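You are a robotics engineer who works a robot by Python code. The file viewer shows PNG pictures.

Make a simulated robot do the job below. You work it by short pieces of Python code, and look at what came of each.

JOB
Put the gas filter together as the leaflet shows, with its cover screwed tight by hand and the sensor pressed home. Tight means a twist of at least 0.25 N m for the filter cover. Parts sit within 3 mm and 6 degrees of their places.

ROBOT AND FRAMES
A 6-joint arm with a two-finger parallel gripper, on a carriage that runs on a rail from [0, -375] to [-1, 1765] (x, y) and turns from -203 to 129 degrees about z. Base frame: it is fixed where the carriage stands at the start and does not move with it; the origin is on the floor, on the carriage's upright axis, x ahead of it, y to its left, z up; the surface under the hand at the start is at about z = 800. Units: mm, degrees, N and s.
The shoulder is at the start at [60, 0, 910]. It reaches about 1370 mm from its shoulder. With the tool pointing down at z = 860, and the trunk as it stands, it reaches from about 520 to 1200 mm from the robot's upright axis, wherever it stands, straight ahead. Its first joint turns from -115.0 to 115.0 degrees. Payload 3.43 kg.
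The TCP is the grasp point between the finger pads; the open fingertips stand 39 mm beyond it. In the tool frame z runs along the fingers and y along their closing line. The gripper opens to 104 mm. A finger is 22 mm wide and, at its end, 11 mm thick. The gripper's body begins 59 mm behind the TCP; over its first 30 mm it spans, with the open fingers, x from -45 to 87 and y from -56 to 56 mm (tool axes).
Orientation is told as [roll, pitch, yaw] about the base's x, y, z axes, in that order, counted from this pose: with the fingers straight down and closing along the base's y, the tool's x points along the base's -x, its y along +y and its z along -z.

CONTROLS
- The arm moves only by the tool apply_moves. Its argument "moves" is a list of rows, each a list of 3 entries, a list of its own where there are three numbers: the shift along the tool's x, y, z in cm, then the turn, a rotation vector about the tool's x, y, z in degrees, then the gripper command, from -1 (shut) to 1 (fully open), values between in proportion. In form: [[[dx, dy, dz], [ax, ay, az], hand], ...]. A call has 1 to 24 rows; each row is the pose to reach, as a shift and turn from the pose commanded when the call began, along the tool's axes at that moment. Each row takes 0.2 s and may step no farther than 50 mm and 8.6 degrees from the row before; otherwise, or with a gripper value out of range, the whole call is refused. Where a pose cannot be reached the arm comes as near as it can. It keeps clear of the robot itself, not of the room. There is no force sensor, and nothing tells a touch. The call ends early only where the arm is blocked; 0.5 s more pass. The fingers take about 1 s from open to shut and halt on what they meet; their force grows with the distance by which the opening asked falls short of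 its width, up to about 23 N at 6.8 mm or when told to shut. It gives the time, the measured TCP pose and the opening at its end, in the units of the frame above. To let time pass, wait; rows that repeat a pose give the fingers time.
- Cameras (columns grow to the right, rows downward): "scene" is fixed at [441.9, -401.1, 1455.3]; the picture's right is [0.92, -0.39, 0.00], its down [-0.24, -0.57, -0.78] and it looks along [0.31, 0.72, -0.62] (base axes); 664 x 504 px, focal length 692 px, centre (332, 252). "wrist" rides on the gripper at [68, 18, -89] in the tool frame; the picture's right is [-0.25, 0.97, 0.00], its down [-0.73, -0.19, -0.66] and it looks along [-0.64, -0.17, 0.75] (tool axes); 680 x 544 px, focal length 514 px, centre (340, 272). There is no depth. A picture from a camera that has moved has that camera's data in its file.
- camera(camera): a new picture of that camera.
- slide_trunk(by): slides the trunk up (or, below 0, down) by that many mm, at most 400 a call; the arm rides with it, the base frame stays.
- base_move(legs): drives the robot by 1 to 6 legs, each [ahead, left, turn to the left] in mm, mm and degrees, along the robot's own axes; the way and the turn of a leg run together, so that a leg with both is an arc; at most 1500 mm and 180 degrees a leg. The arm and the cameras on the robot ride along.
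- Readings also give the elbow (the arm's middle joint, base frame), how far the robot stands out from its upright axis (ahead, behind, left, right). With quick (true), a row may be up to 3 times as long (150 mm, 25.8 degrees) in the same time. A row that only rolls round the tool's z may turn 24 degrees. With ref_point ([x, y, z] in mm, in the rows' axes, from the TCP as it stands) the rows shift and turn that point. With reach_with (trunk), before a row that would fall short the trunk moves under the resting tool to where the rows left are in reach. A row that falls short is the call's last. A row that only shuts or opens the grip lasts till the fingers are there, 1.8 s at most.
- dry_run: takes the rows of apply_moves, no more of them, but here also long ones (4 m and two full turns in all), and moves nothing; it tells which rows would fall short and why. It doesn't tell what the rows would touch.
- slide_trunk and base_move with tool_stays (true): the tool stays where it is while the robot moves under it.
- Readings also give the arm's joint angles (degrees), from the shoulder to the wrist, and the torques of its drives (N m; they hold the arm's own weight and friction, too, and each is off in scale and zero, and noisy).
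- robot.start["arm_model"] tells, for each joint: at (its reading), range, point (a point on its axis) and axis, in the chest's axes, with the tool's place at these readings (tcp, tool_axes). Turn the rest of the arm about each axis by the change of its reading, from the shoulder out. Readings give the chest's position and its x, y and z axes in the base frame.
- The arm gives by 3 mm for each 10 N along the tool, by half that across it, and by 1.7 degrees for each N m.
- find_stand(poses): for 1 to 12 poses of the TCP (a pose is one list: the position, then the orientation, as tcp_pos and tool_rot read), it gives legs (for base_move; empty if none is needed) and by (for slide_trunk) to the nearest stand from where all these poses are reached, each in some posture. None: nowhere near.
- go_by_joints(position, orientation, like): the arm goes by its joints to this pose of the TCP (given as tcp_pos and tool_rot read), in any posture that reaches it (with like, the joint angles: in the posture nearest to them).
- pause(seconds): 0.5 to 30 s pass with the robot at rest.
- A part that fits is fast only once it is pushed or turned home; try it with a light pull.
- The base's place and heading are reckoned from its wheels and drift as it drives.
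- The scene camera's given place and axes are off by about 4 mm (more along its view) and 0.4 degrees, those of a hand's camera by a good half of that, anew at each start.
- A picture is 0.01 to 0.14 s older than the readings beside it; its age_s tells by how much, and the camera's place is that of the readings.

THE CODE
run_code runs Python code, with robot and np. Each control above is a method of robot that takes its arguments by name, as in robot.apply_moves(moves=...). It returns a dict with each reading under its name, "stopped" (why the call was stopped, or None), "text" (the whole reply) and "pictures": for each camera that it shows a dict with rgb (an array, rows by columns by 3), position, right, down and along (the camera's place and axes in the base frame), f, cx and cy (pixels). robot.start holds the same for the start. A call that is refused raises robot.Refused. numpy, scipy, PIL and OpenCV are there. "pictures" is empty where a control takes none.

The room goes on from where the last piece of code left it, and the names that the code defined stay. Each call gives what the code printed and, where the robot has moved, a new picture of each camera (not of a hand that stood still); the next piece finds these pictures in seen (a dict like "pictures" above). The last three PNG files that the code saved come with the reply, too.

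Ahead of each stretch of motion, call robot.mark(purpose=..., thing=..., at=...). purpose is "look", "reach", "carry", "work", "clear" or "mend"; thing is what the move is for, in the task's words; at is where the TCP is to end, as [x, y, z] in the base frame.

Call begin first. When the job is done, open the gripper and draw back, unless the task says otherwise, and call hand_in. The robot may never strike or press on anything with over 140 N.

Request:
begin()

```text
The code runs in /workdir/runs/start0.
t: 0.0
tcp_pos: [974.5, 161.5, 1078.7]
tool_rot: [0.0, -0.1, 0.1]
grip_width: 104.0
joint angles: [-10.1, 40.2, 0.0, 69.8, 0.0, 70.0, 10.1]
joint torques: [-4.13, -62.71, -4.03, -19.98, 0.02, -0.18, 0.69]
elbow: [532.6, 84.0, 1405.3]
trunk travel left (down, up): [-525.0, 465.0]
robot x, y, heading: [1.8, 1.4, -0.4]
stands out: [1032.0, 309.0, 1995.0, 605.0]
chest position: [-0.6, -0.6, 910.8]
chest axes: [[1.0, 0.0, 0.0], [0.0, 1.0, 0.0], [0.0, 0.0, 1.0]]
at 0 s; pictures: scene, wrist
```

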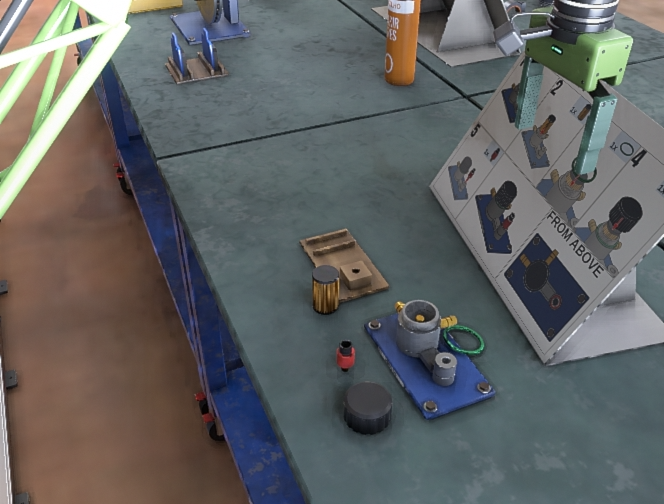

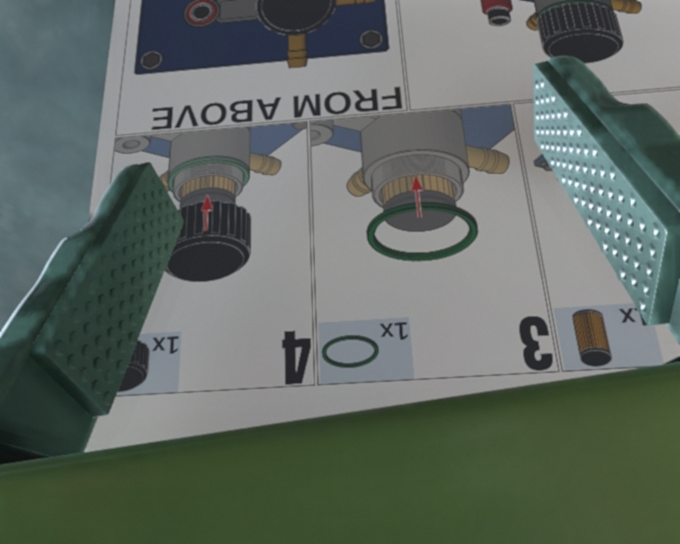

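```python
from PIL import Image
import cv2, json
print({k:v for k,v in robot.start.items() if k not in ('pictures','text')})
P=robot.start['pictures']
for k,p in P.items():
    print(k,{a:b for a,b in p.items() if a!='rgb'})
def crop(p,box,s,name):
    im=Image.fromarray(p['rgb'] if isinstance(p,dict) else p).crop(box)
    im=im.resize((int(im.width*s),int(im.height*s)),Image.BICUBIC); im.save(name)
crop(P['scene'],(420,40,664,380),4,'a.png')
crop(P['scene'],(285,215,515,445),5,'b.png')
Image.fromarray(P['wrist']['rgb']).rotate(180).resize((1360,1088),Image.BICUBIC).save('c.png')
```

```text
{'stopped': None, 't': 0.0, 'tcp_pos': [974.5, 161.5, 1078.7], 'tool_rot': [0.0, -0.1, 0.1], 'grip_width': 104.0, 'joint angles': [-10.1, 40.2, 0.0, 69.8, 0.0, 70.0, 10.1], 'joint torques': [-4.13, -62.71, -4.03, -19.98, 0.02, -0.18, 0.69], 'elbow': [532.6, 84.0, 1405.3], 'trunk travel left (down, up)': [-525.0, 465.0], 'robot x, y, heading': [1.8, 1.4, -0.4], 'stands out': [1032.0, 309.0, 1995.0, 605.0], 'chest position': [-0.6, -0.6, 910.8], 'chest axes': [[1.0, 0.0, 0.0], [0.0, 1.0, 0.0], [0.0, 0.0, 1.0]], 'arm_model': {'at': [-10.07, 40.18, 0.0, 69.81, 0.0, 70.0, 10.07], 'range': [[-112.0, 112.0], [-18.0, 155.0], [0.0, 0.0], [2.0, 147.0], [-164.0, 164.0], [-115.0, 115.0], [-172.0, 172.0]], 'point': [[60.0, 0.0, -100.0], [60.0, 0.0, 0.0], [191.5, 23.4, 158.1], [533.3, 84.0, 497.2], [685.1, 111.0, 490.5], [974.5, 162.4, 383.5], [974.5, 162.4, 313.5]], 'axis': [[0.0, 0.0, -1.0], [-0.1748, 0.9846, 0.0], [0.0, 0.0, 0.0], [-0.1748, 0.9846, 0.0], [0.9252, 0.1643, -0.3419], [-0.1749, 0.9846, -0.0001], [0.0001, -0.0001, -1.0]], 'slides': [False, False, False, False, False, False, False], 'tcp': [974.5, 162.4, 169.0], 'tool_axes': [[-1.0, -0.0001, -0.0001], [-0.0001, 1.0, -0.0001], [0.0001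, -0.0001, -1.0]]}}
scene {'position': array([ 441.9, -401.1, 1455.3]), 'right': array([ 0.92  , -0.3919,  0.    ]), 'down': array([-0.2436, -0.5717, -0.7835]), 'along': array([ 0.3071,  0.7208, -0.6214]), 'f': 692.4, 'cx': 332.0, 'cy': 252.0, 'age_s': 0.044}
wrist {'position': array([ 905.3,  179.5, 1168.9]), 'right': array([ 2.534e-01,  9.674e-01, -2.000e-04]), 'down': array([ 0.7297, -0.191 ,  0.6566]), 'along': array([ 0.6351, -0.1665, -0.7542]), 'f': 514.4, 'cx': 340.0, 'cy': 272.0, 'age_s': 0.027}
at 0 s; pictures: a.png, b.png, c.png
```

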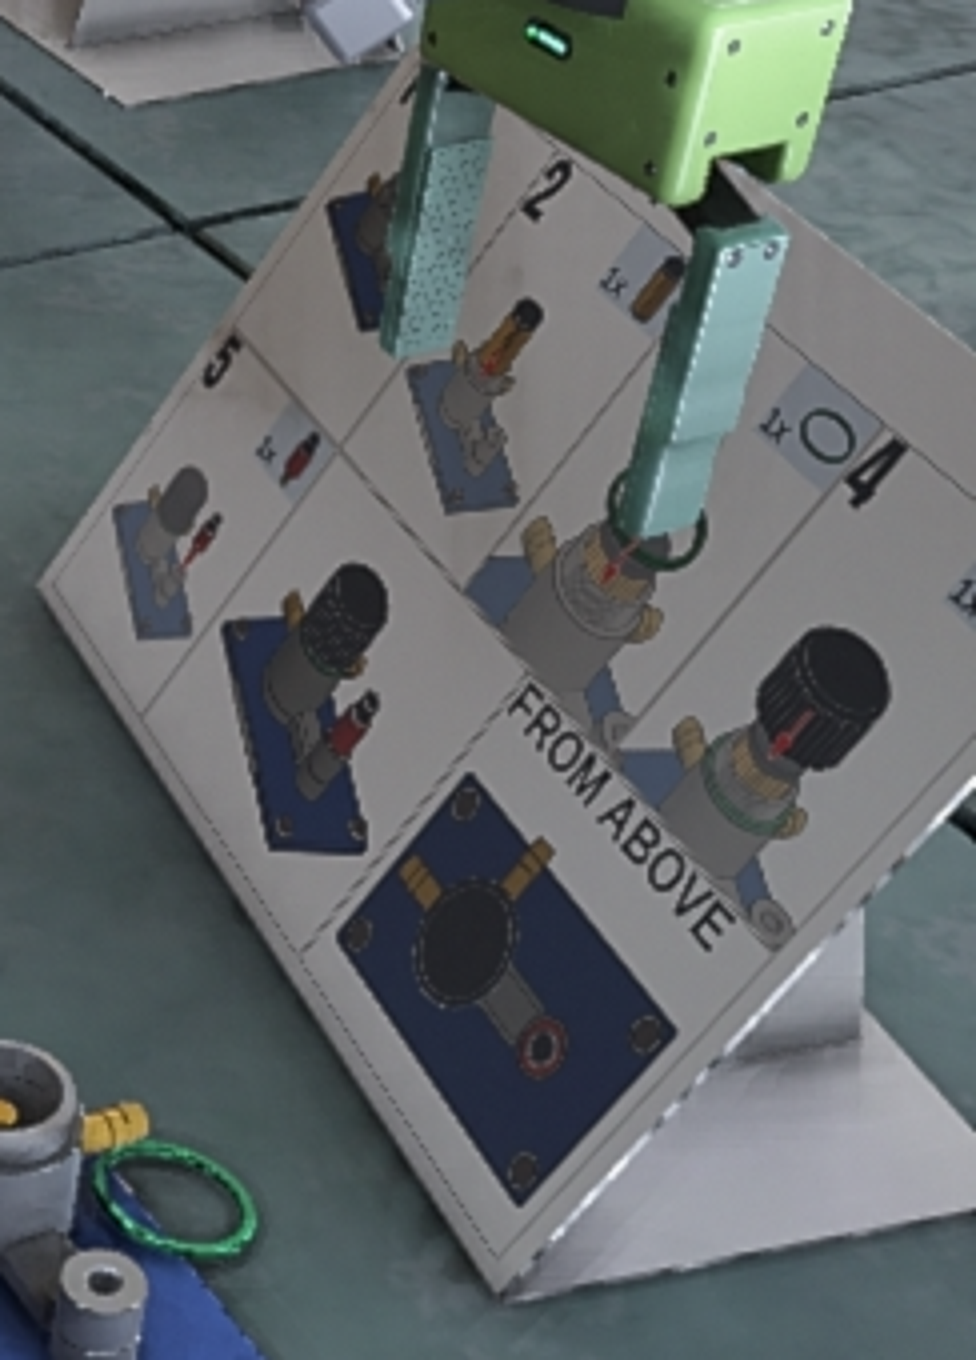

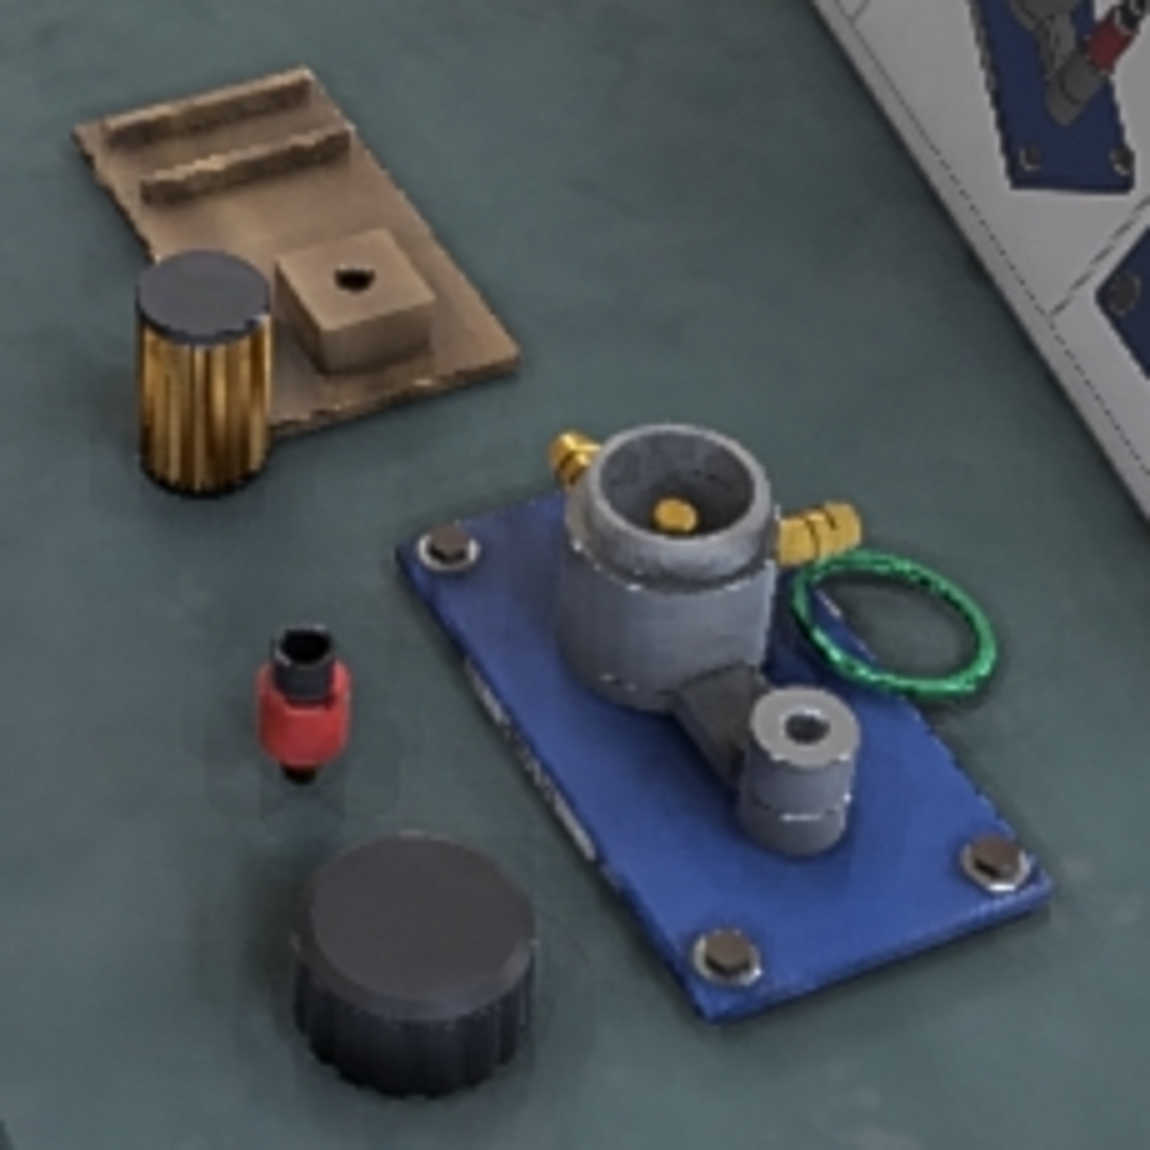

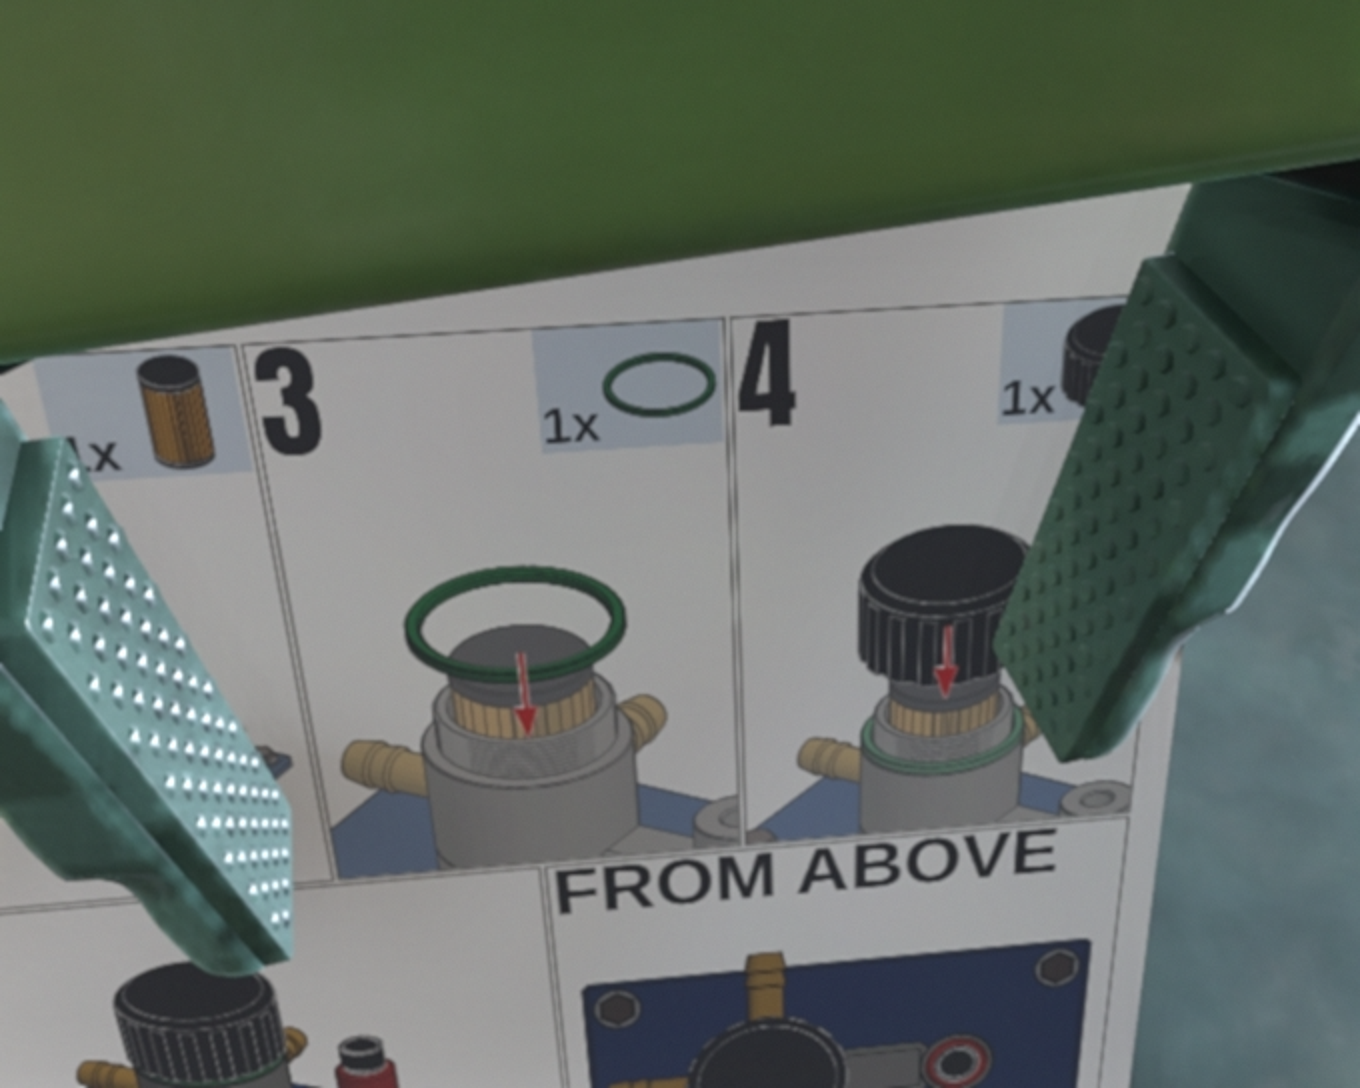

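```python
def avg(cam,n=6):
    ps=[robot.camera(camera=cam)['pictures'][cam] for _ in range(n)]
    p=dict(ps[-1]); p['rgb']=np.clip(np.mean([q['rgb'].astype(float) for q in ps],0)+.5,0,255).astype(np.uint8)
    return p
def ray(p,u,v):
    d=np.array(p['along'])+np.array(p['right'])*(u-p['cx'])/p['f']+np.array(p['down'])*(v-p['cy'])/p['f']
    return np.array(p['position'],float),d/np.linalg.norm(d)
def atz(p,u,v,z):
    o,d=ray(p,u,v); return o+d*(z-o[2])/d[2]
def proj(p,X):
    X=np.asarray(X,float)-np.array(p['position'])
    z=X@np.array(p['along'])
    return np.stack([p['cx']+p['f']*(X@np.array(p['right']))/z,p['cy']+p['f']*(X@np.array(p['down']))/z],-1)
S0=avg('scene',8)
W0=avg('wrist',3)
def gcrop(p,box,s,name,step=10,gamma=1.0,draw=None):
    from PIL import ImageDraw
    a=p['rgb'] if isinstance(p,dict) else p
    a=(255*(a/255.)**gamma).astype(np.uint8)
    im=Image.fromarray(a).crop(box); im=im.resize((int(im.width*s),int(im.height*s)),Image.BICUBIC)
    d=ImageDraw.Draw(im)
    if step:
      for x in range((box[0]//step+1)*step,box[2],step):
        d.line([((x-box[0])*s,0),((x-box[0])*s,10)],fill=(255,255,0)); d.text(((x-box[0])*s+2,10),str(x),fill=(255,255,0))
      for y in range((box[1]//step+1)*step,box[3],step):
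        d.line([(0,(y-box[1])*s),(10,(y-box[1])*s)],fill=(255,255,0)); d.text((12,(y-box[1])*s-4),str(y),fill=(255,255,0))
    if draw:
      for pts,col in draw:
        pts=(np.asarray(pts).reshape(-1,2)-np.array(box[:2]))*s
        for q in pts: d.ellipse([q[0]-1,q[1]-1,q[0]+1,q[1]+1],fill=col)
    im.save(name)
gcrop(S0,(380,285,500,405),10,'a.png',gamma=.8)
gcrop(S0,(300,325,410,445),10,'b.png',gamma=.7)
gcrop(S0,(290,220,400,330),10,'c.png',gamma=.8)
for n,(u,v) in dict(el=(326,305),sens=(345,370),cover=(368,418),ring=(464,340),hous=(418,345),port=(444,378),leafA=(430,187),leafB=(546,364)).items():
    print(n,atz(S0,u,v,800).round(1))
```

```text
el [711.6 253.3 800. ]
sens [687.4 133.6 800. ]
cover [682.   55.1 800. ]
ring [852.3 120.1 800. ]
hous [792.4 135.8 800. ]
port [794.9  73.6 800. ]
leafA [992.3 458.9 800. ]
leafB [925.4  43.2 800. ]
at 0 s; pictures: a.png, b.png, c.png
```

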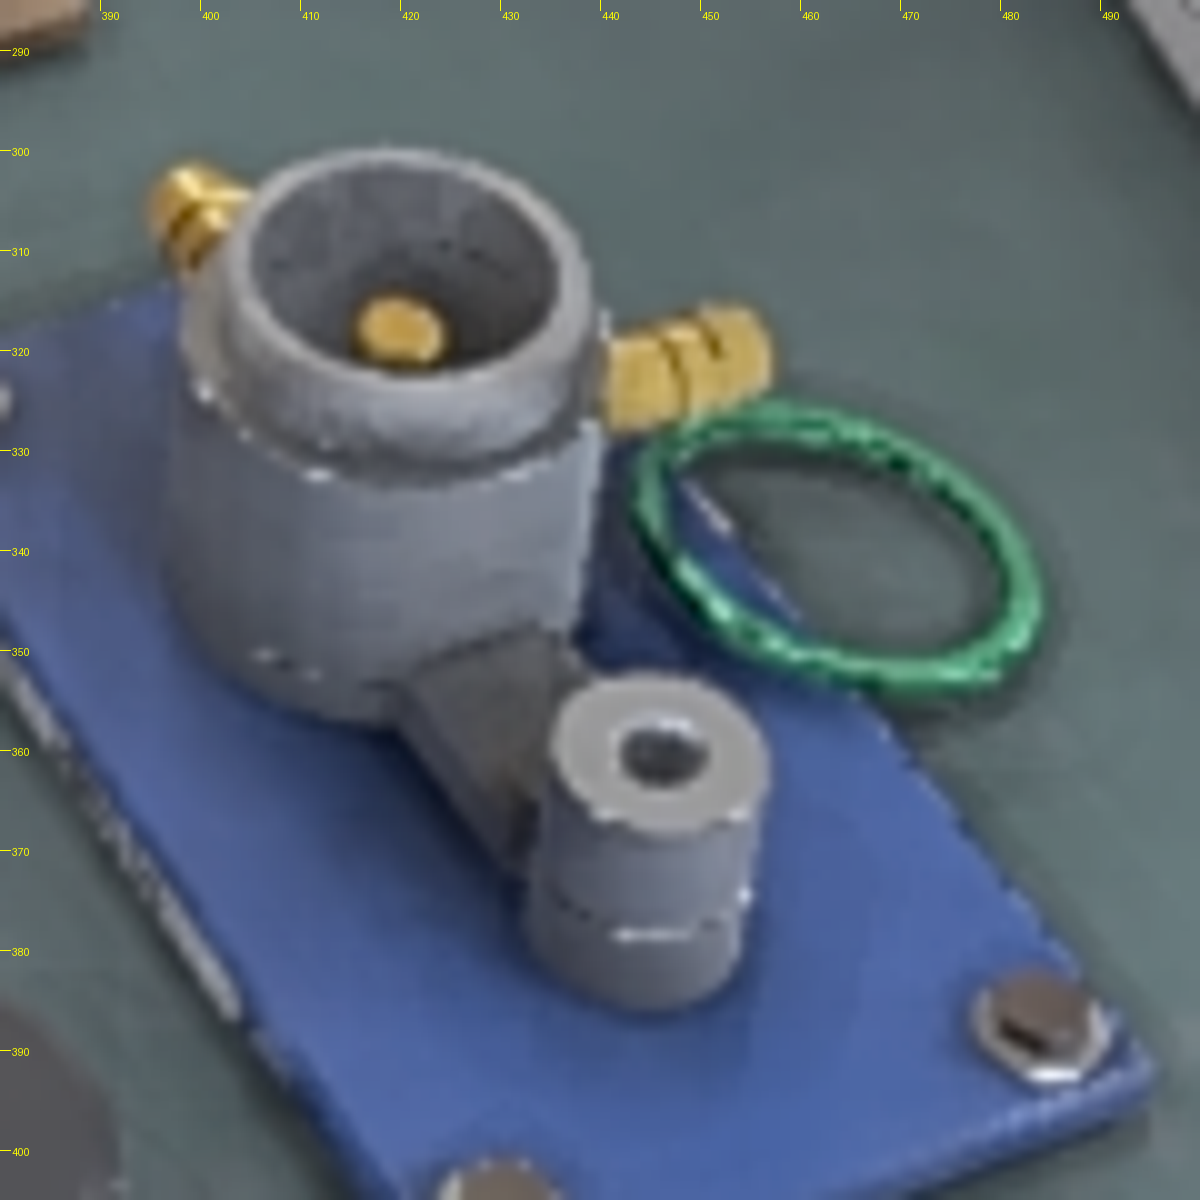

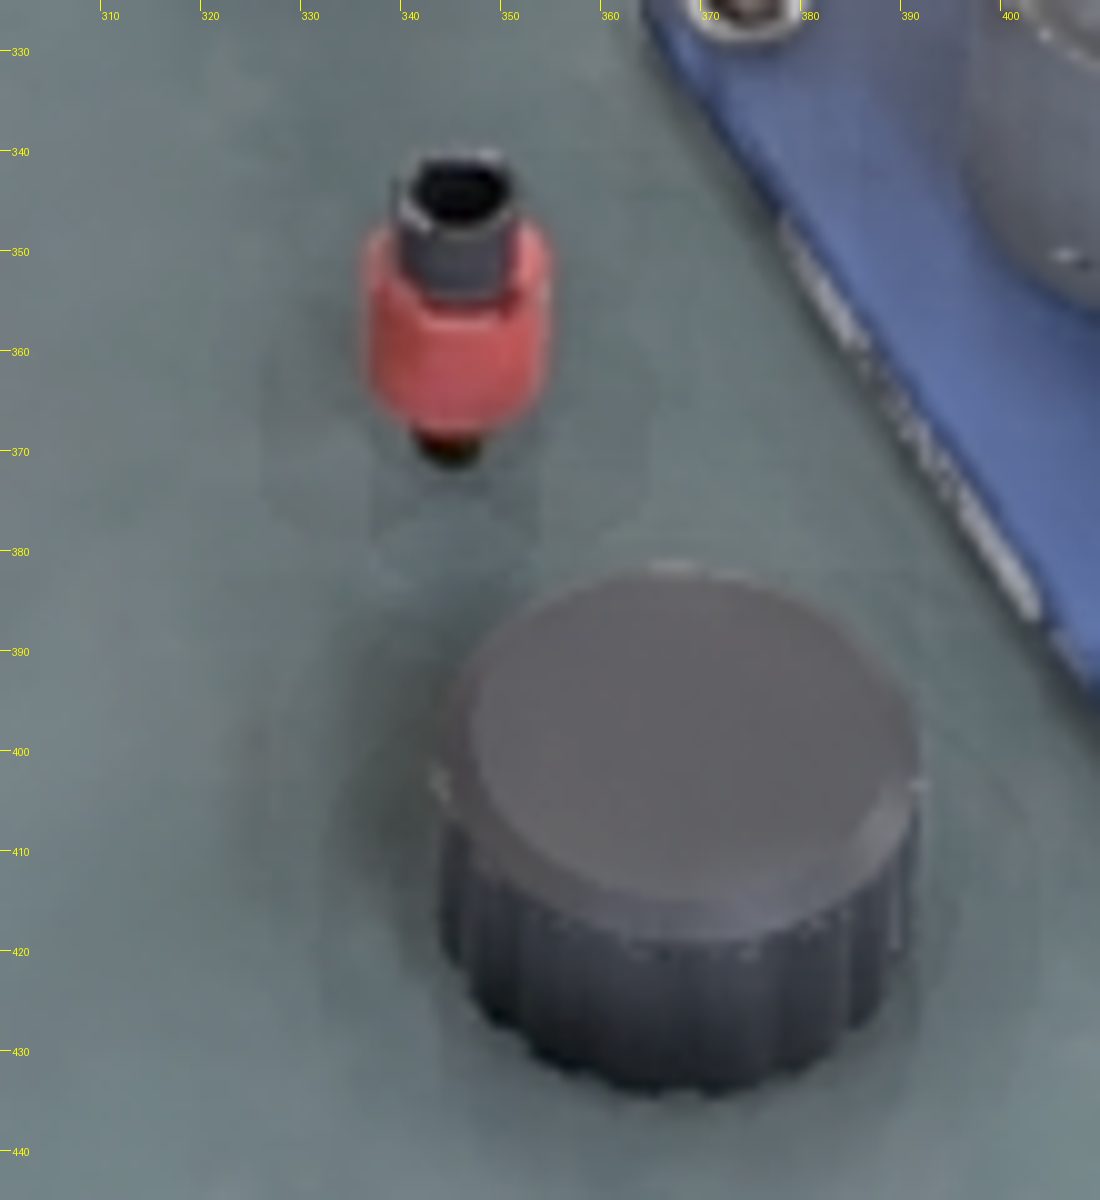

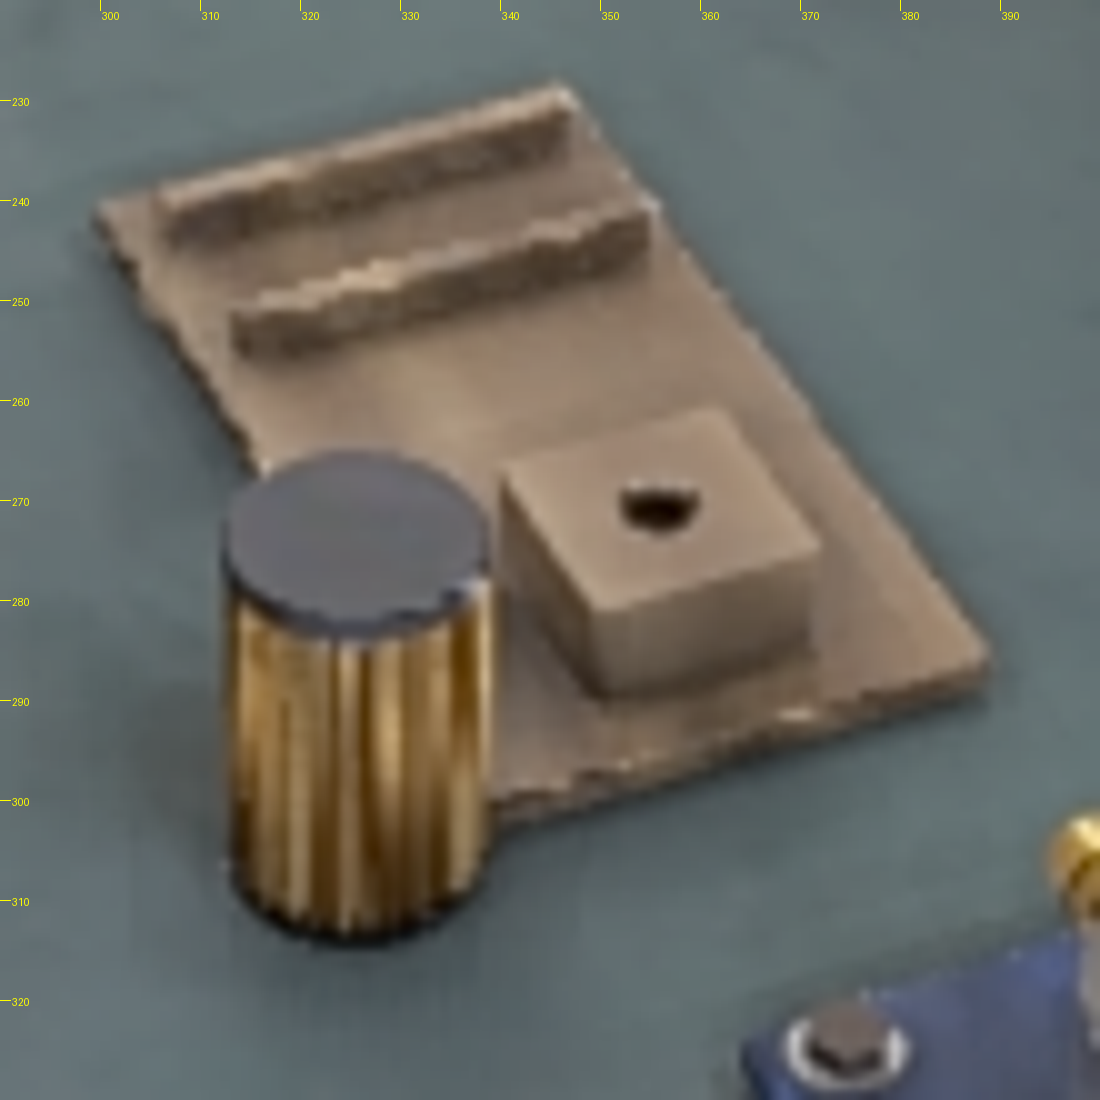

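```python
from scipy.optimize import least_squares
from scipy.spatial.transform import Rotation as Rot
def circ(c,r,n=180,a0=0,a1=360,R=None):
    t=np.radians(np.linspace(a0,a1,n)); q=np.stack([r*np.cos(t),r*np.sin(t),0*t],1)
    if R is not None: q=q@R.T
    return np.array(c)+q
def ext(p,c,r):
    q=proj(p,circ(c,r,720)); return np.array([q[:,0].min(),q[:,0].max(),q[:,1].min(),q[:,1].max()])
def fitcyl(p,top,botv,z0=800,rb=None,x0=(700,200,40,15)):
    def f(x):
        e=ext(p,(x[0],x[1],z0+x[2]),x[3]); b=ext(p,(x[0],x[1],z0),rb or x[3])
        return np.r_[e-np.array(top),b[3]-botv]
    s=least_squares(f,x0); return s.x.round(1),s.fun.round(1)
print('el',fitcyl(S0,(312.2,339,265,282.3),315))
print('cover',fitcyl(S0,(343.5,392.3,382,419.5),434.8))
print('sensor top',fitcyl(S0,(339.5,351.8,339.8,348.8),371.7,rb=4.5))
print('port',fitcyl(S0,(435.2,456.8,352.3,368),386,z0=806))
def f(x):
    return np.r_[ext(S0,(x[0],x[1],x[2]),x[3])-np.array([402.8,438.8,299.7,325]),
      ext(S0,(x[0],x[1],x[4]),x[5])[[0,1,3]]-np.array([398.3,441,333.3]), ext(S0,(x[0],x[1],806),x[5])[[0,3]]-np.array([396,357.3])]
s=least_squares(f,(785,140,850,22,840,27)); print('housing',s.x.round(1),s.fun.round(1))
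for uv in [(364.5,325),(426,419),(495,392)]: print(atz(S0,*uv,806).round(1))
for uv in [(443.3,335),(484,345),(458,325),(472,354.5)]: print(atz(S0,*uv,805).round(1))
print('barb',atz(S0,456,319.5,835),atz(S0,397,304,835))
gcrop(S0,(420,60,580,260),6,'a.png',gamma=.7)
gcrop(S0,(460,160,664,360),6,'b.png',gamma=.7)
```

```text
el (array([710.6, 251.4,  59.1,  17.9]), array([ 0., -0., -0.,  0.,  0.]))
cover (array([682.8,  59.1,  27.1,  27.7]), array([ 0.2, -0.2, -0.3,  0.3, -0. ]))
sensor top (array([688.3, 135. ,  44.3,   7.5]), array([-0.,  0.,  0., -0., -0.]))
port (array([790.9,  69.6,  32. ,  12.8]), array([ 0.1, -0.1, -0.1,  0.1,  0. ]))
housing [790.8 136.1 859.1  22.5 848.7  26.9] [-0.5 -0.2  0.2 -0.2  0.   0.3  0.   0.4  0. ]
[741.3 191.1 806. ]
[741.   23.3 806. ]
[836.9  26.  806. ]
[829.  134.6 805. ]
[868.2  98.3 805. ]
[856.5 143.2 805. ]
[845.   90.1 805. ]
barb [840.25436655 127.727117   835.        ] [784.01216646 183.48418374 835.        ]
at 0 s; pictures: a.png, b.png
```

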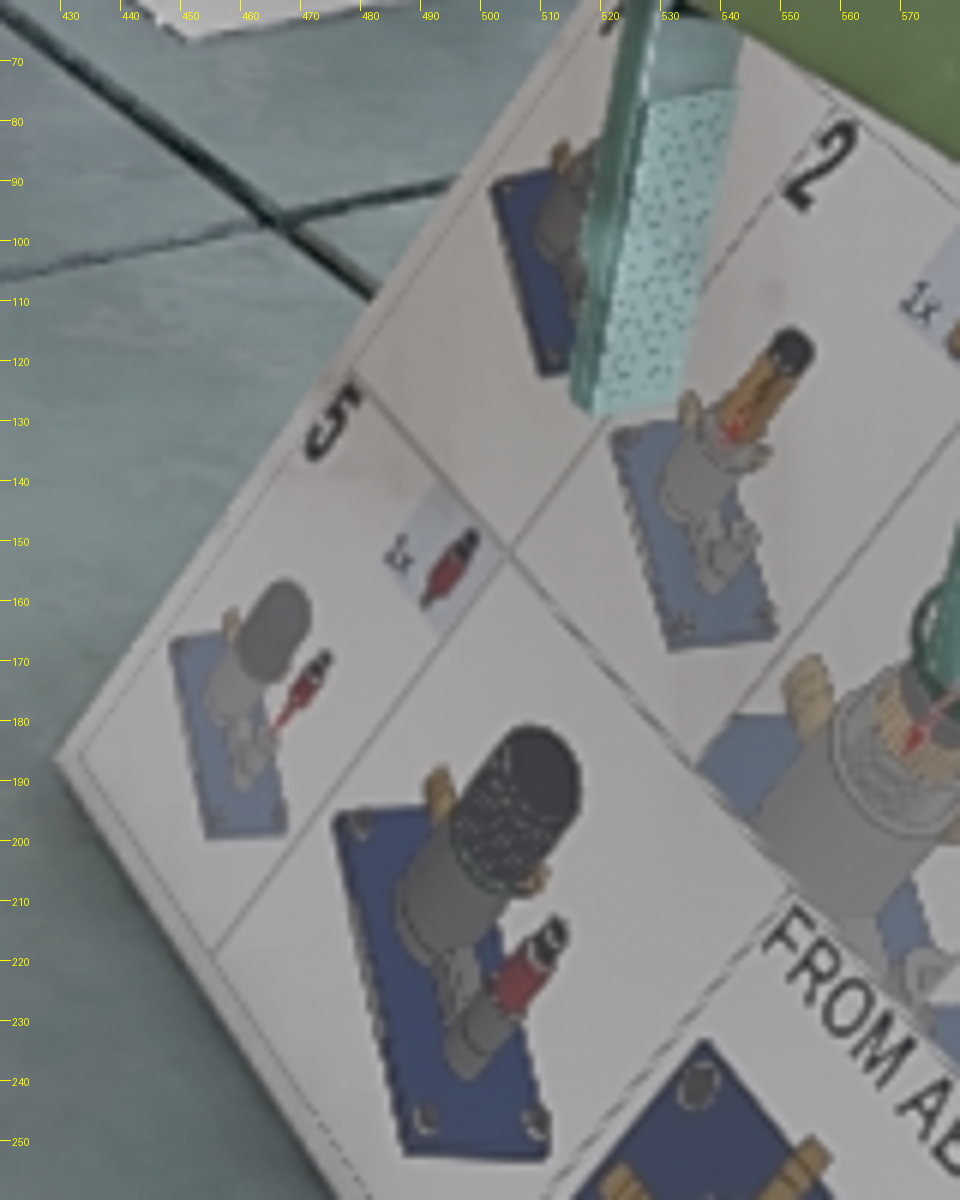

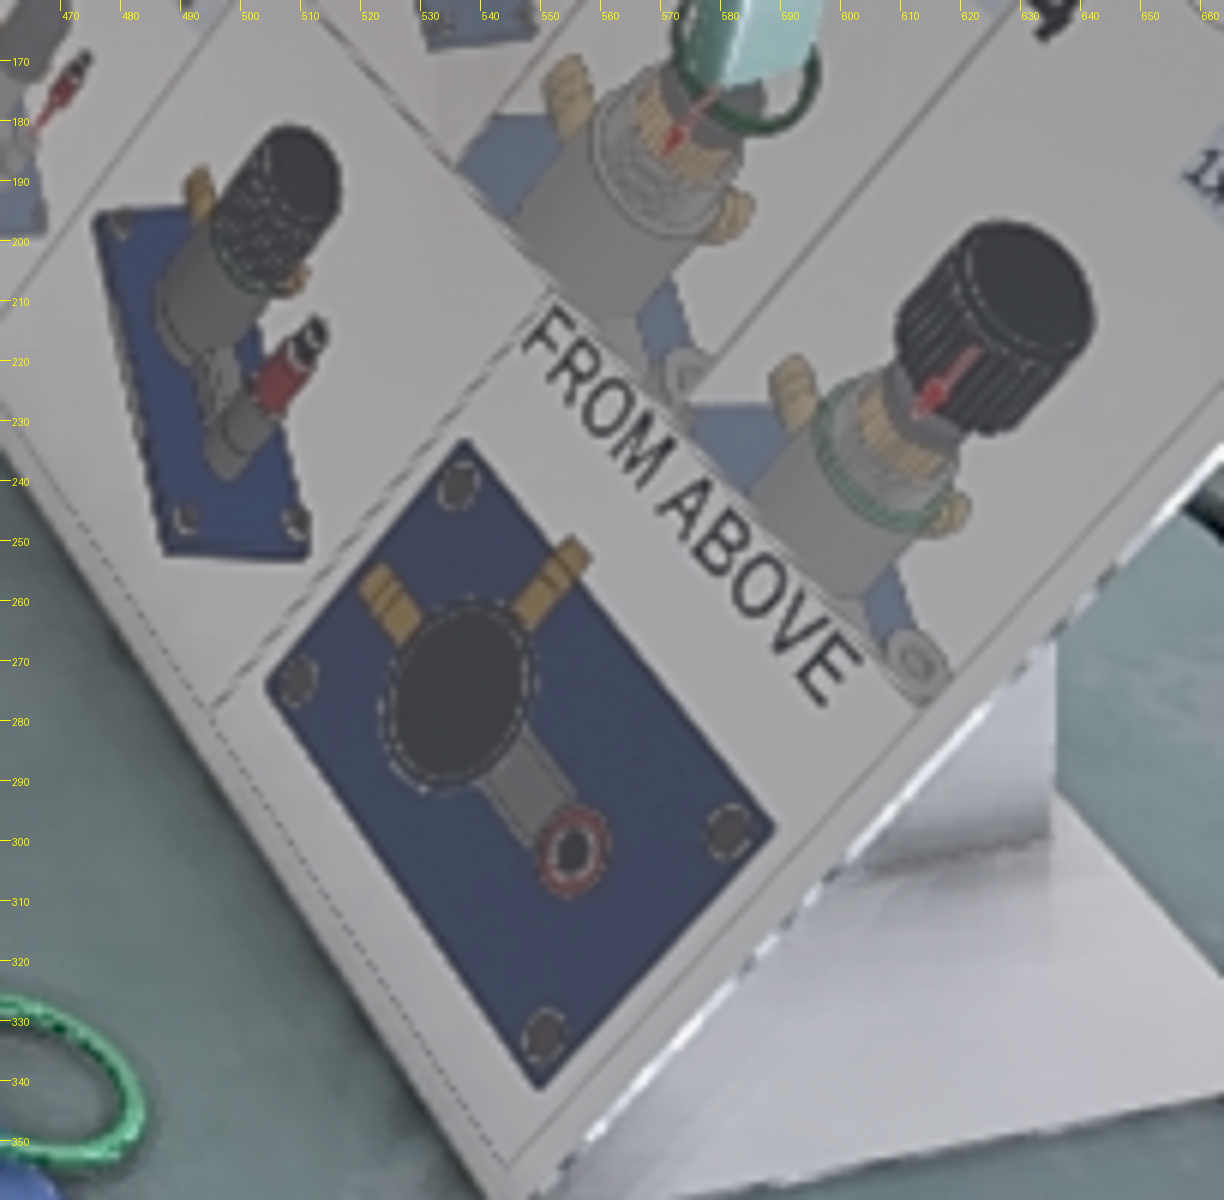

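```python
R0=np.diag([-1.,1,-1])
def RT(rpy): return Rot.from_euler('xyz',rpy,degrees=True).as_matrix()@R0
def RPY(R): return Rot.from_matrix(R@R0).as_euler('xyz',degrees=True)
class C: pass
st=C(); st.p=np.array([974.4,161.6,1079.0]); st.R=RT([0,0,0]); st.g=104.; st.last=robot.start
LOG=[]
def g2c(w): return float(np.clip(w/52.-1,-1,1))
def show(r):
    print('t',r['t'],'pos',r['tcp_pos'],'rot',r['tool_rot'],'grip',r['grip_width'],'stopped',r['stopped'])
    print('   cmd',st.p.round(1),RPY(st.R).round(1),'j',r['joint angles'],'tq',r['joint torques'])
def rows_of(poses):
    rows=[]
    for p,R,g in poses:
        d=st.R.T@(np.array(p)-st.p)/10; rv=Rot.from_matrix(st.R.T@R).as_rotvec(degrees=True)
        rows.append([[float(x) for x in d],[float(x) for x in rv],g2c(g)])
    return rows
def send(poses,**k):
    r=robot.apply_moves(moves=rows_of(poses),**k)
    st.p,st.R,st.g=np.array(poses[-1][0],float),poses[-1][1],poses[-1][2]; st.last=r; LOG.append(r)
    show(r)
    if r['stopped']: print(r['text'])
    return r
from scipy.interpolate import PchipInterpolator
def path(wps,v=38,w=7.5,n=None):
    # wps: (pos,rpy,grip); smooth path, eased
    K=[np.r_[st.p,RPY(st.R),st.g]]+[np.r_[np.array(p,float),np.array(r,float),g] for p,r,g in wps]
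    K=np.array(K)
    while K[1,5]-K[0,5]>180: K[0,5]+=360
    while K[1,5]-K[0,5]<-180: K[0,5]-=360
    seg=np.maximum(np.maximum(np.linalg.norm(np.diff(K[:,:3],axis=0),axis=1)/v,np.linalg.norm(np.diff(K[:,3:6],axis=0),axis=1)/w),1e-3)
    s=np.r_[0,np.cumsum(seg)]; F=PchipInterpolator(s,K)
    ss=np.linspace(0,s[-1],400); Q=F(ss)
    dl=np.maximum(np.maximum(np.linalg.norm(np.diff(Q[:,:3],axis=0),axis=1)/v,np.linalg.norm(np.diff(Q[:,3:6],axis=0),axis=1)/w),1e-6)
    L=np.r_[0,np.cumsum(dl)]
    N=n or max(2,int(np.ceil(L[-1]+2)))
    wt=np.minimum(1,np.minimum(np.arange(1,N+1),np.arange(N,0,-1))/3.+.1); u=np.cumsum(wt)/wt.sum()
    Q=F(np.interp(u*L[-1],L,ss)); Q[-1]=K[-1]
    return [(q[:3],RT(q[3:6]),q[6]) for q in Q]
def go(wps,**k):
    ps=path(wps,**k)
    while len(ps)>24:
        r=send(ps[:20]); ps=ps[20:]
        if r['stopped']: return r
    return send(ps)
VIEWS={}
def look(name,n=4,scene=True):
    w=avg('wrist',n); w['tcp']=np.array(st.last['tcp_pos']); w['rot']=np.array(st.last['tool_rot']); w['cmdp']=st.p.copy(); w['cmdR']=st.R.copy(); w['grip']=st.last['grip_width']
    s=avg('scene',n) if scene else None
    VIEWS[name]=(w,s); return w,s
robot.mark(purpose='reach',thing='filter element',at=[711,251,980])
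r=go([((711,251,980),(0,0,-30),70)])
W1,S1=look('v1')
Image.fromarray(W1['rgb']).resize((1360,1088),Image.BICUBIC).save('a.png')
```

```text
t 2.1 pos [761.4, 234.5, 1000.4] rot [0.1, -0.4, -24.0] grip 75.5 stopped None
   cmd [711. 251. 980.] [  0.   0. -30.] j [-18.5, 28.6, 0.0, 104.3, -0.1, 46.8, 42.6] tq [-3.9, -49.91, -3.96, -17.15, -0.01, -0.12, 0.63]
at 2 s; pictures: scene, wrist, a.png
```

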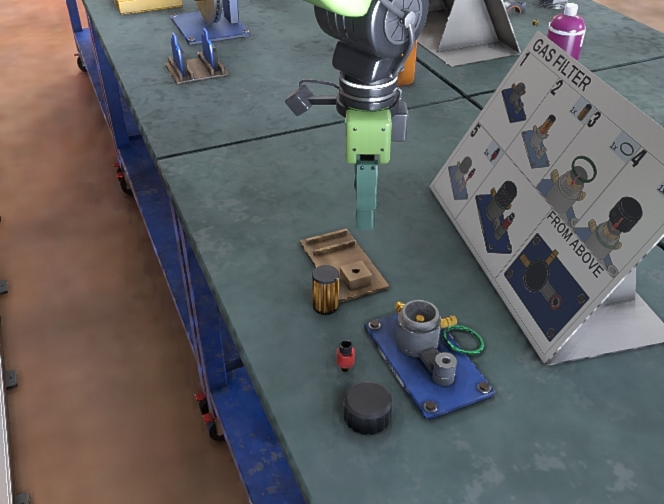

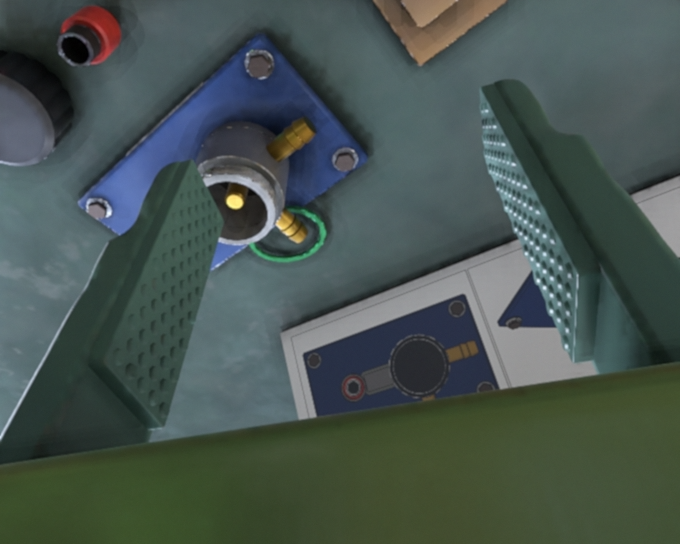

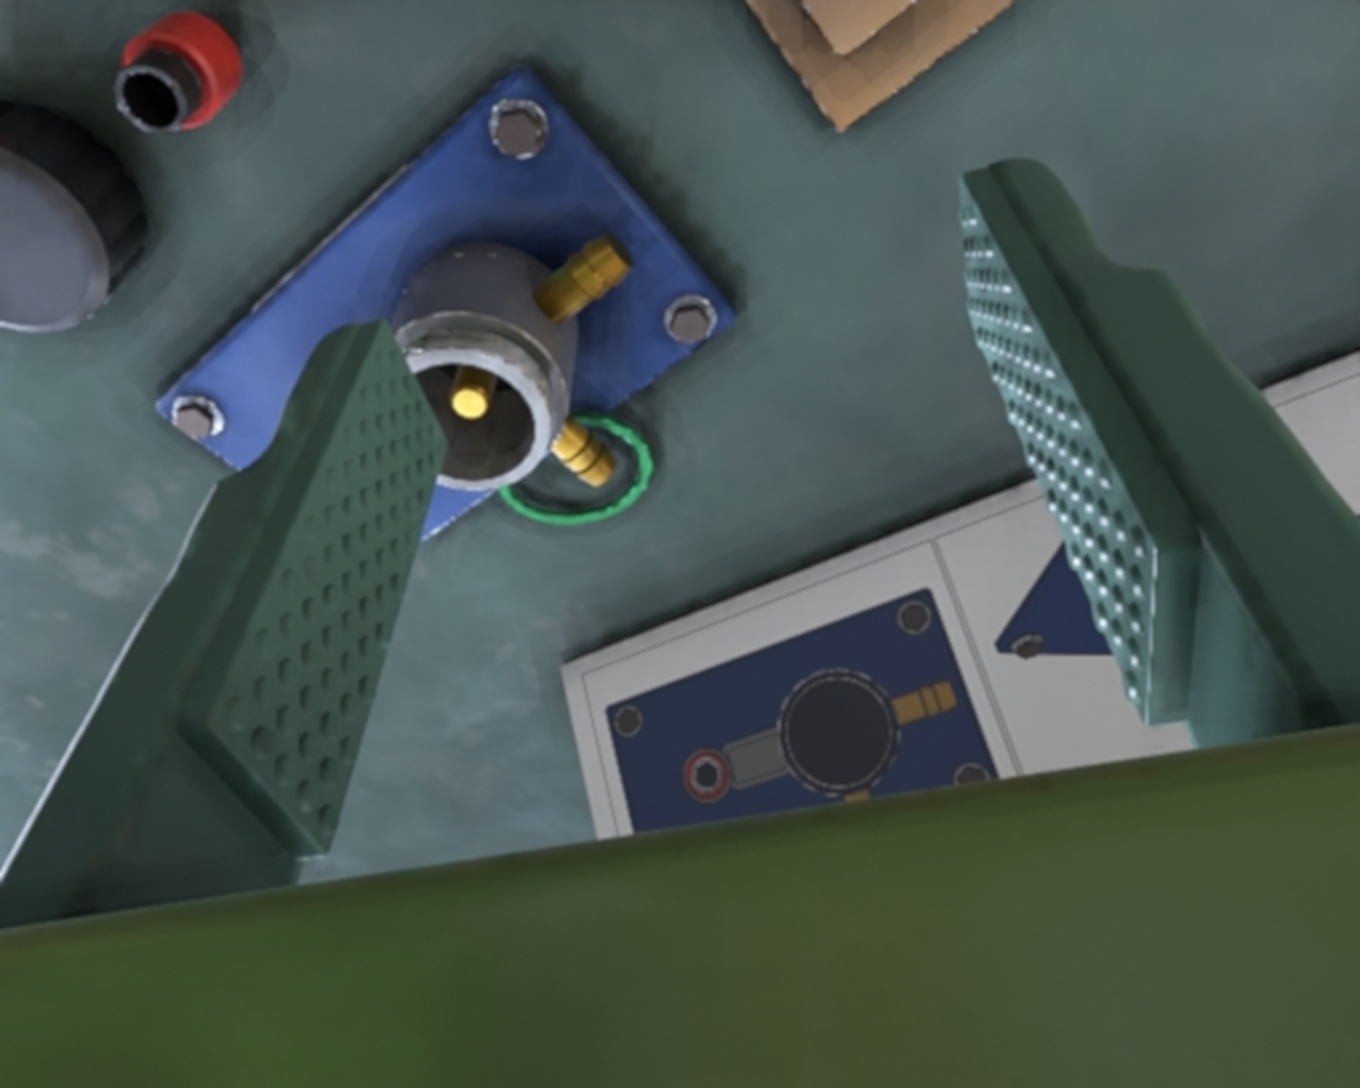

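```python
print(r['text'])
q=robot.camera(camera='wrist'); print({k:v for k,v in q.items() if k!='pictures'}); print({a:b for a,b in q['pictures']['wrist'].items() if a!='rgb'})
print({a:b for a,b in W1.items() if a!='rgb'})
```

```text
t: 2.1
tcp_pos: [761.4, 234.5, 1000.4]
tool_rot: [0.1, -0.4, -24.0]
grip_width: 75.5
joint angles: [-18.5, 28.6, 0.0, 104.3, -0.1, 46.8, 42.6]
joint torques: [-3.9, -49.91, -3.96, -17.15, -0.01, -0.12, 0.63]
elbow: [410.9, 118.1, 1492.2]
out of reach, approached as far as the arm can: row 8 (row 8: the arm would meet the robot's body; short by 17.0 mm and 2.0 degrees)
joints allow a turn about the tool's z of: [130.0, -210.0]
trunk travel left (down, up): [-525.0, 465.0]
robot x, y, heading: [1.8, 1.4, -0.4]
stands out: [831.0, 309.0, 1995.0, 605.0]
chest position: [-0.7, -0.6, 910.8]
chest axes: [[1.0, -0.0001, 0.0001], [0.0001, 1.0, 0.0], [-0.0001, 0.0, 1.0]]
{'stopped': None, 'text': 'taken', 'taken': ''}
{'position': array([ 706.6,  278.3, 1088.3]), 'right': array([0.6238, 0.7816, 0.0032]), 'down': array([ 0.5859, -0.4703,  0.66  ]), 'along': array([ 0.5173, -0.4099, -0.7512]), 'f': 514.4, 'cx': 340.0, 'cy': 272.0, 'age_s': 0.016}
{'position': array([ 706.6,  278.3, 1088.3]), 'right': array([0.6238, 0.7816, 0.0032]), 'down': array([ 0.5859, -0.4703,  0.66  ]), 'along': array([ 0.5173, -0.4099, -0.7512]), 'f': 514.4, 'cx': 340.0, 'cy': 272.0, 'age_s': 0.016, 'tcp': array([ 761.4,  234.5, 1000.4]), 'rot': array([  0.1,  -0.4, -24. ]), 'cmdp': array([711., 251., 980.]), 'cmdR': array([[-0.8660254,  0.5      ,  0.       ],
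       [ 0.5      ,  0.8660254,  0.       ],
       [ 0.       ,  0.       , -1.       ]]), 'grip': 75.5}
at 2 s; pictures: none, as the robot has not moved
```

```python
st.p=np.array(r['tcp_pos']); st.R=RT(r['tool_rot']); st.g=75.5
def dry(wps):
    q=robot.dry_run(moves=rows_of([(p,RT(o),st.g) for p,o in wps])); return q['text']
for p,o in [((711,251,980),(0,0,-30)),((711,251,885),(0,0,-30)),((711,251,885),(0,0,0)),((791,136,970),(0,0,-30)),((791,136,900),(0,0,-30)),((849,117,840),(0,0,0)),((683,59,845),(0,0,0)),((688,135,850),(0,0,0)),((688,135,950),(0,0,0)),((791,70,900),(0,0,0))]:
    print(p,o,dry([(p,o)]))
poses=[[711,251,960,0,0,-30],[711,251,885,0,0,-30],[791,136,970,0,0,-30],[849,117,840,0,0,0],[683,59,845,0,0,0],[683,59,950,0,0,0],[688,135,850,0,0,0],[688,135,950,0,0,0],[791,70,900,0,0,0]]
print(robot.find_stand(poses=poses)['text'])
```

```text
(711, 251, 980) (0, 0, -30) would fall short: row 1 (row 1: the arm would meet the robot's body; short by 56.0 mm and 6.0 degrees; the last pose is in reach with the trunk moved by 50.0 mm; with reach_with the robot looks for a place from which the rows are in reach)
(711, 251, 885) (0, 0, -30) would fall short: row 1 (row 1: the arm would meet the robot's body; short by 126.0 mm and 6.0 degrees; the last pose is in reach with the trunk moved by 50.0 mm; with reach_with the robot looks for a place from which the rows are in reach)
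(711, 251, 885) (0, 0, 0) would fall short: row 1 (row 1: the arm would meet the robot's body; short by 126.0 mm and 24.0 degrees; the last pose is in reach with the trunk moved by 50.0 mm; with reach_with the robot looks for a place from which the rows are in reach)
(791, 136, 970) (0, 0, -30) every row is in reach
(791, 136, 900) (0, 0, -30) every row is in reach
(849, 117, 840) (0, 0, 0) every row is in reach
(683, 59, 845) (0, 0, 0) every row is in reach
(688, 135, 850) (0, 0, 0) every row is in reach
(688, 135, 950) (0, 0, 0) every row is in reach
(791, 70, 900) (0, 0, 0) every row is in reach
legs: []
by: 100.0
at 2 s; pictures: scene, wrist
```

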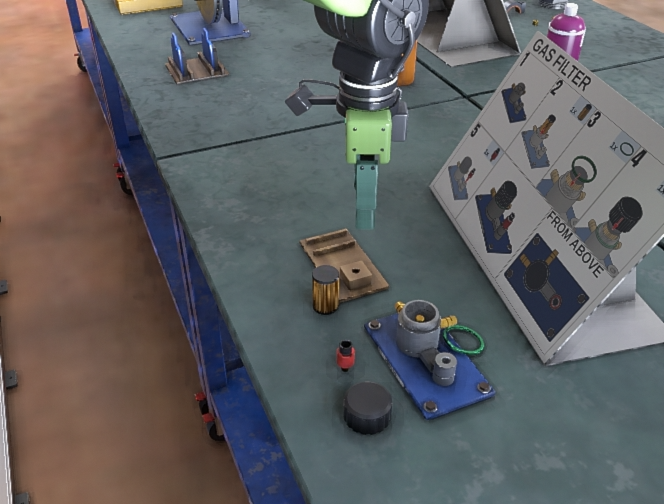

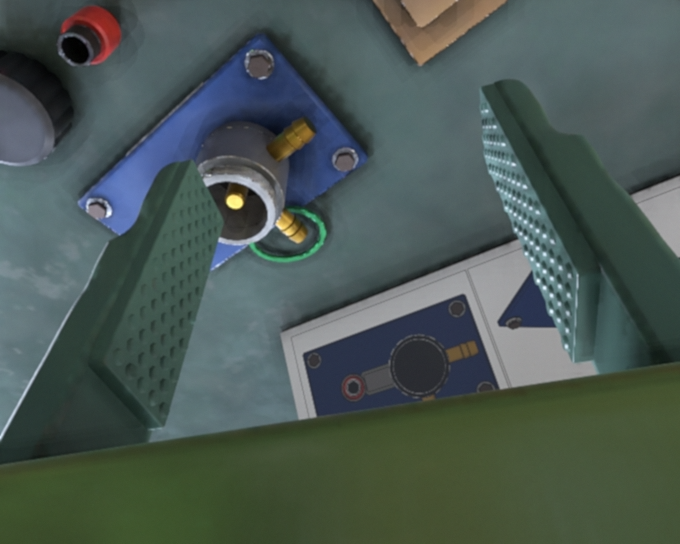

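```python
robot.mark(purpose='reach',thing='filter element',at=[711,251,935])
r=robot.slide_trunk(by=100,tool_stays=True); print(r['text']); st.last=r
st.p=np.array(r['tcp_pos']); st.R=RT(r['tool_rot'])
for p,o in [((711,251,940),(0,0,-30)),((711,251,885),(0,0,-30)),((711,251,970),(0,0,-30)),((791,136,970),(0,0,-30)),((791,136,900),(0,0,-30)),((849,117,840),(0,0,0)),((683,59,845),(0,0,0)),((688,135,850),(0,0,0)),((688,135,950),(0,0,0)),((791,70,900),(0,0,0))]:
    print(p,o,dry([(p,o)]))
W2,S2=look('v2')
print({a:b for a,b in W2.items() if a!='rgb'})
```

```text
t: 4.3
tcp_pos: [762.4, 234.8, 998.8]
tool_rot: [0.1, -0.2, -23.9]
grip_width: 75.5
joint angles: [-18.5, 34.3, 0.0, 108.9, -0.1, 36.6, 42.5]
joint torques: [-4.06, -53.87, -3.95, -14.9, -0.1, -0.06, 0.73]
elbow: [469.6, 132.0, 1555.1]
trunk travel left (down, up): [-625.0, 365.0]
robot x, y, heading: [1.8, 1.4, -0.4]
stands out: [832.0, 309.0, 1995.0, 605.0]
chest position: [0.2, 0.3, 1009.9]
chest axes: [[1.0, 0.0, 0.0], [0.0, 1.0, 0.0], [0.0, 0.0, 1.0]]
(711, 251, 940) (0, 0, -30) every row is in reach
(711, 251, 885) (0, 0, -30) every row is in reach
(711, 251, 970) (0, 0, -30) every row is in reach
(791, 136, 970) (0, 0, -30) every row is in reach
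(791, 136, 900) (0, 0, -30) every row is in reach
(849, 117, 840) (0, 0, 0) every row is in reach
(683, 59, 845) (0, 0, 0) every row is in reach
(688, 135, 850) (0, 0, 0) every row is in reach
(688, 135, 950) (0, 0, 0) every row is in reach
(791, 70, 900) (0, 0, 0) every row is in reach
{'position': array([ 707.5,  279.5, 1087.5]), 'right': array([0.6242, 0.7813, 0.0009]), 'down': array([ 0.5883, -0.4708,  0.6575]), 'along': array([ 0.5141, -0.4099, -0.7534]), 'f': 514.4, 'cx': 340.0, 'cy': 272.0, 'age_s': 0.036, 'tcp': array([762.4, 234.8, 998.8]), 'rot': array([  0.1,  -0.2, -23.9]), 'cmdp': array([762.4, 234.8, 998.8]), 'cmdR': array([[-9.14248385e-01,  4.05135400e-01,  3.89844211e-03],
       [ 4.05139119e-01,  9.14255031e-01,  1.81467462e-04],
       [-3.49065142e-03,  1.74531773e-03, -9.99992385e-01]]), 'grip': 75.5}
at 4 s; pictures: scene, wrist
```

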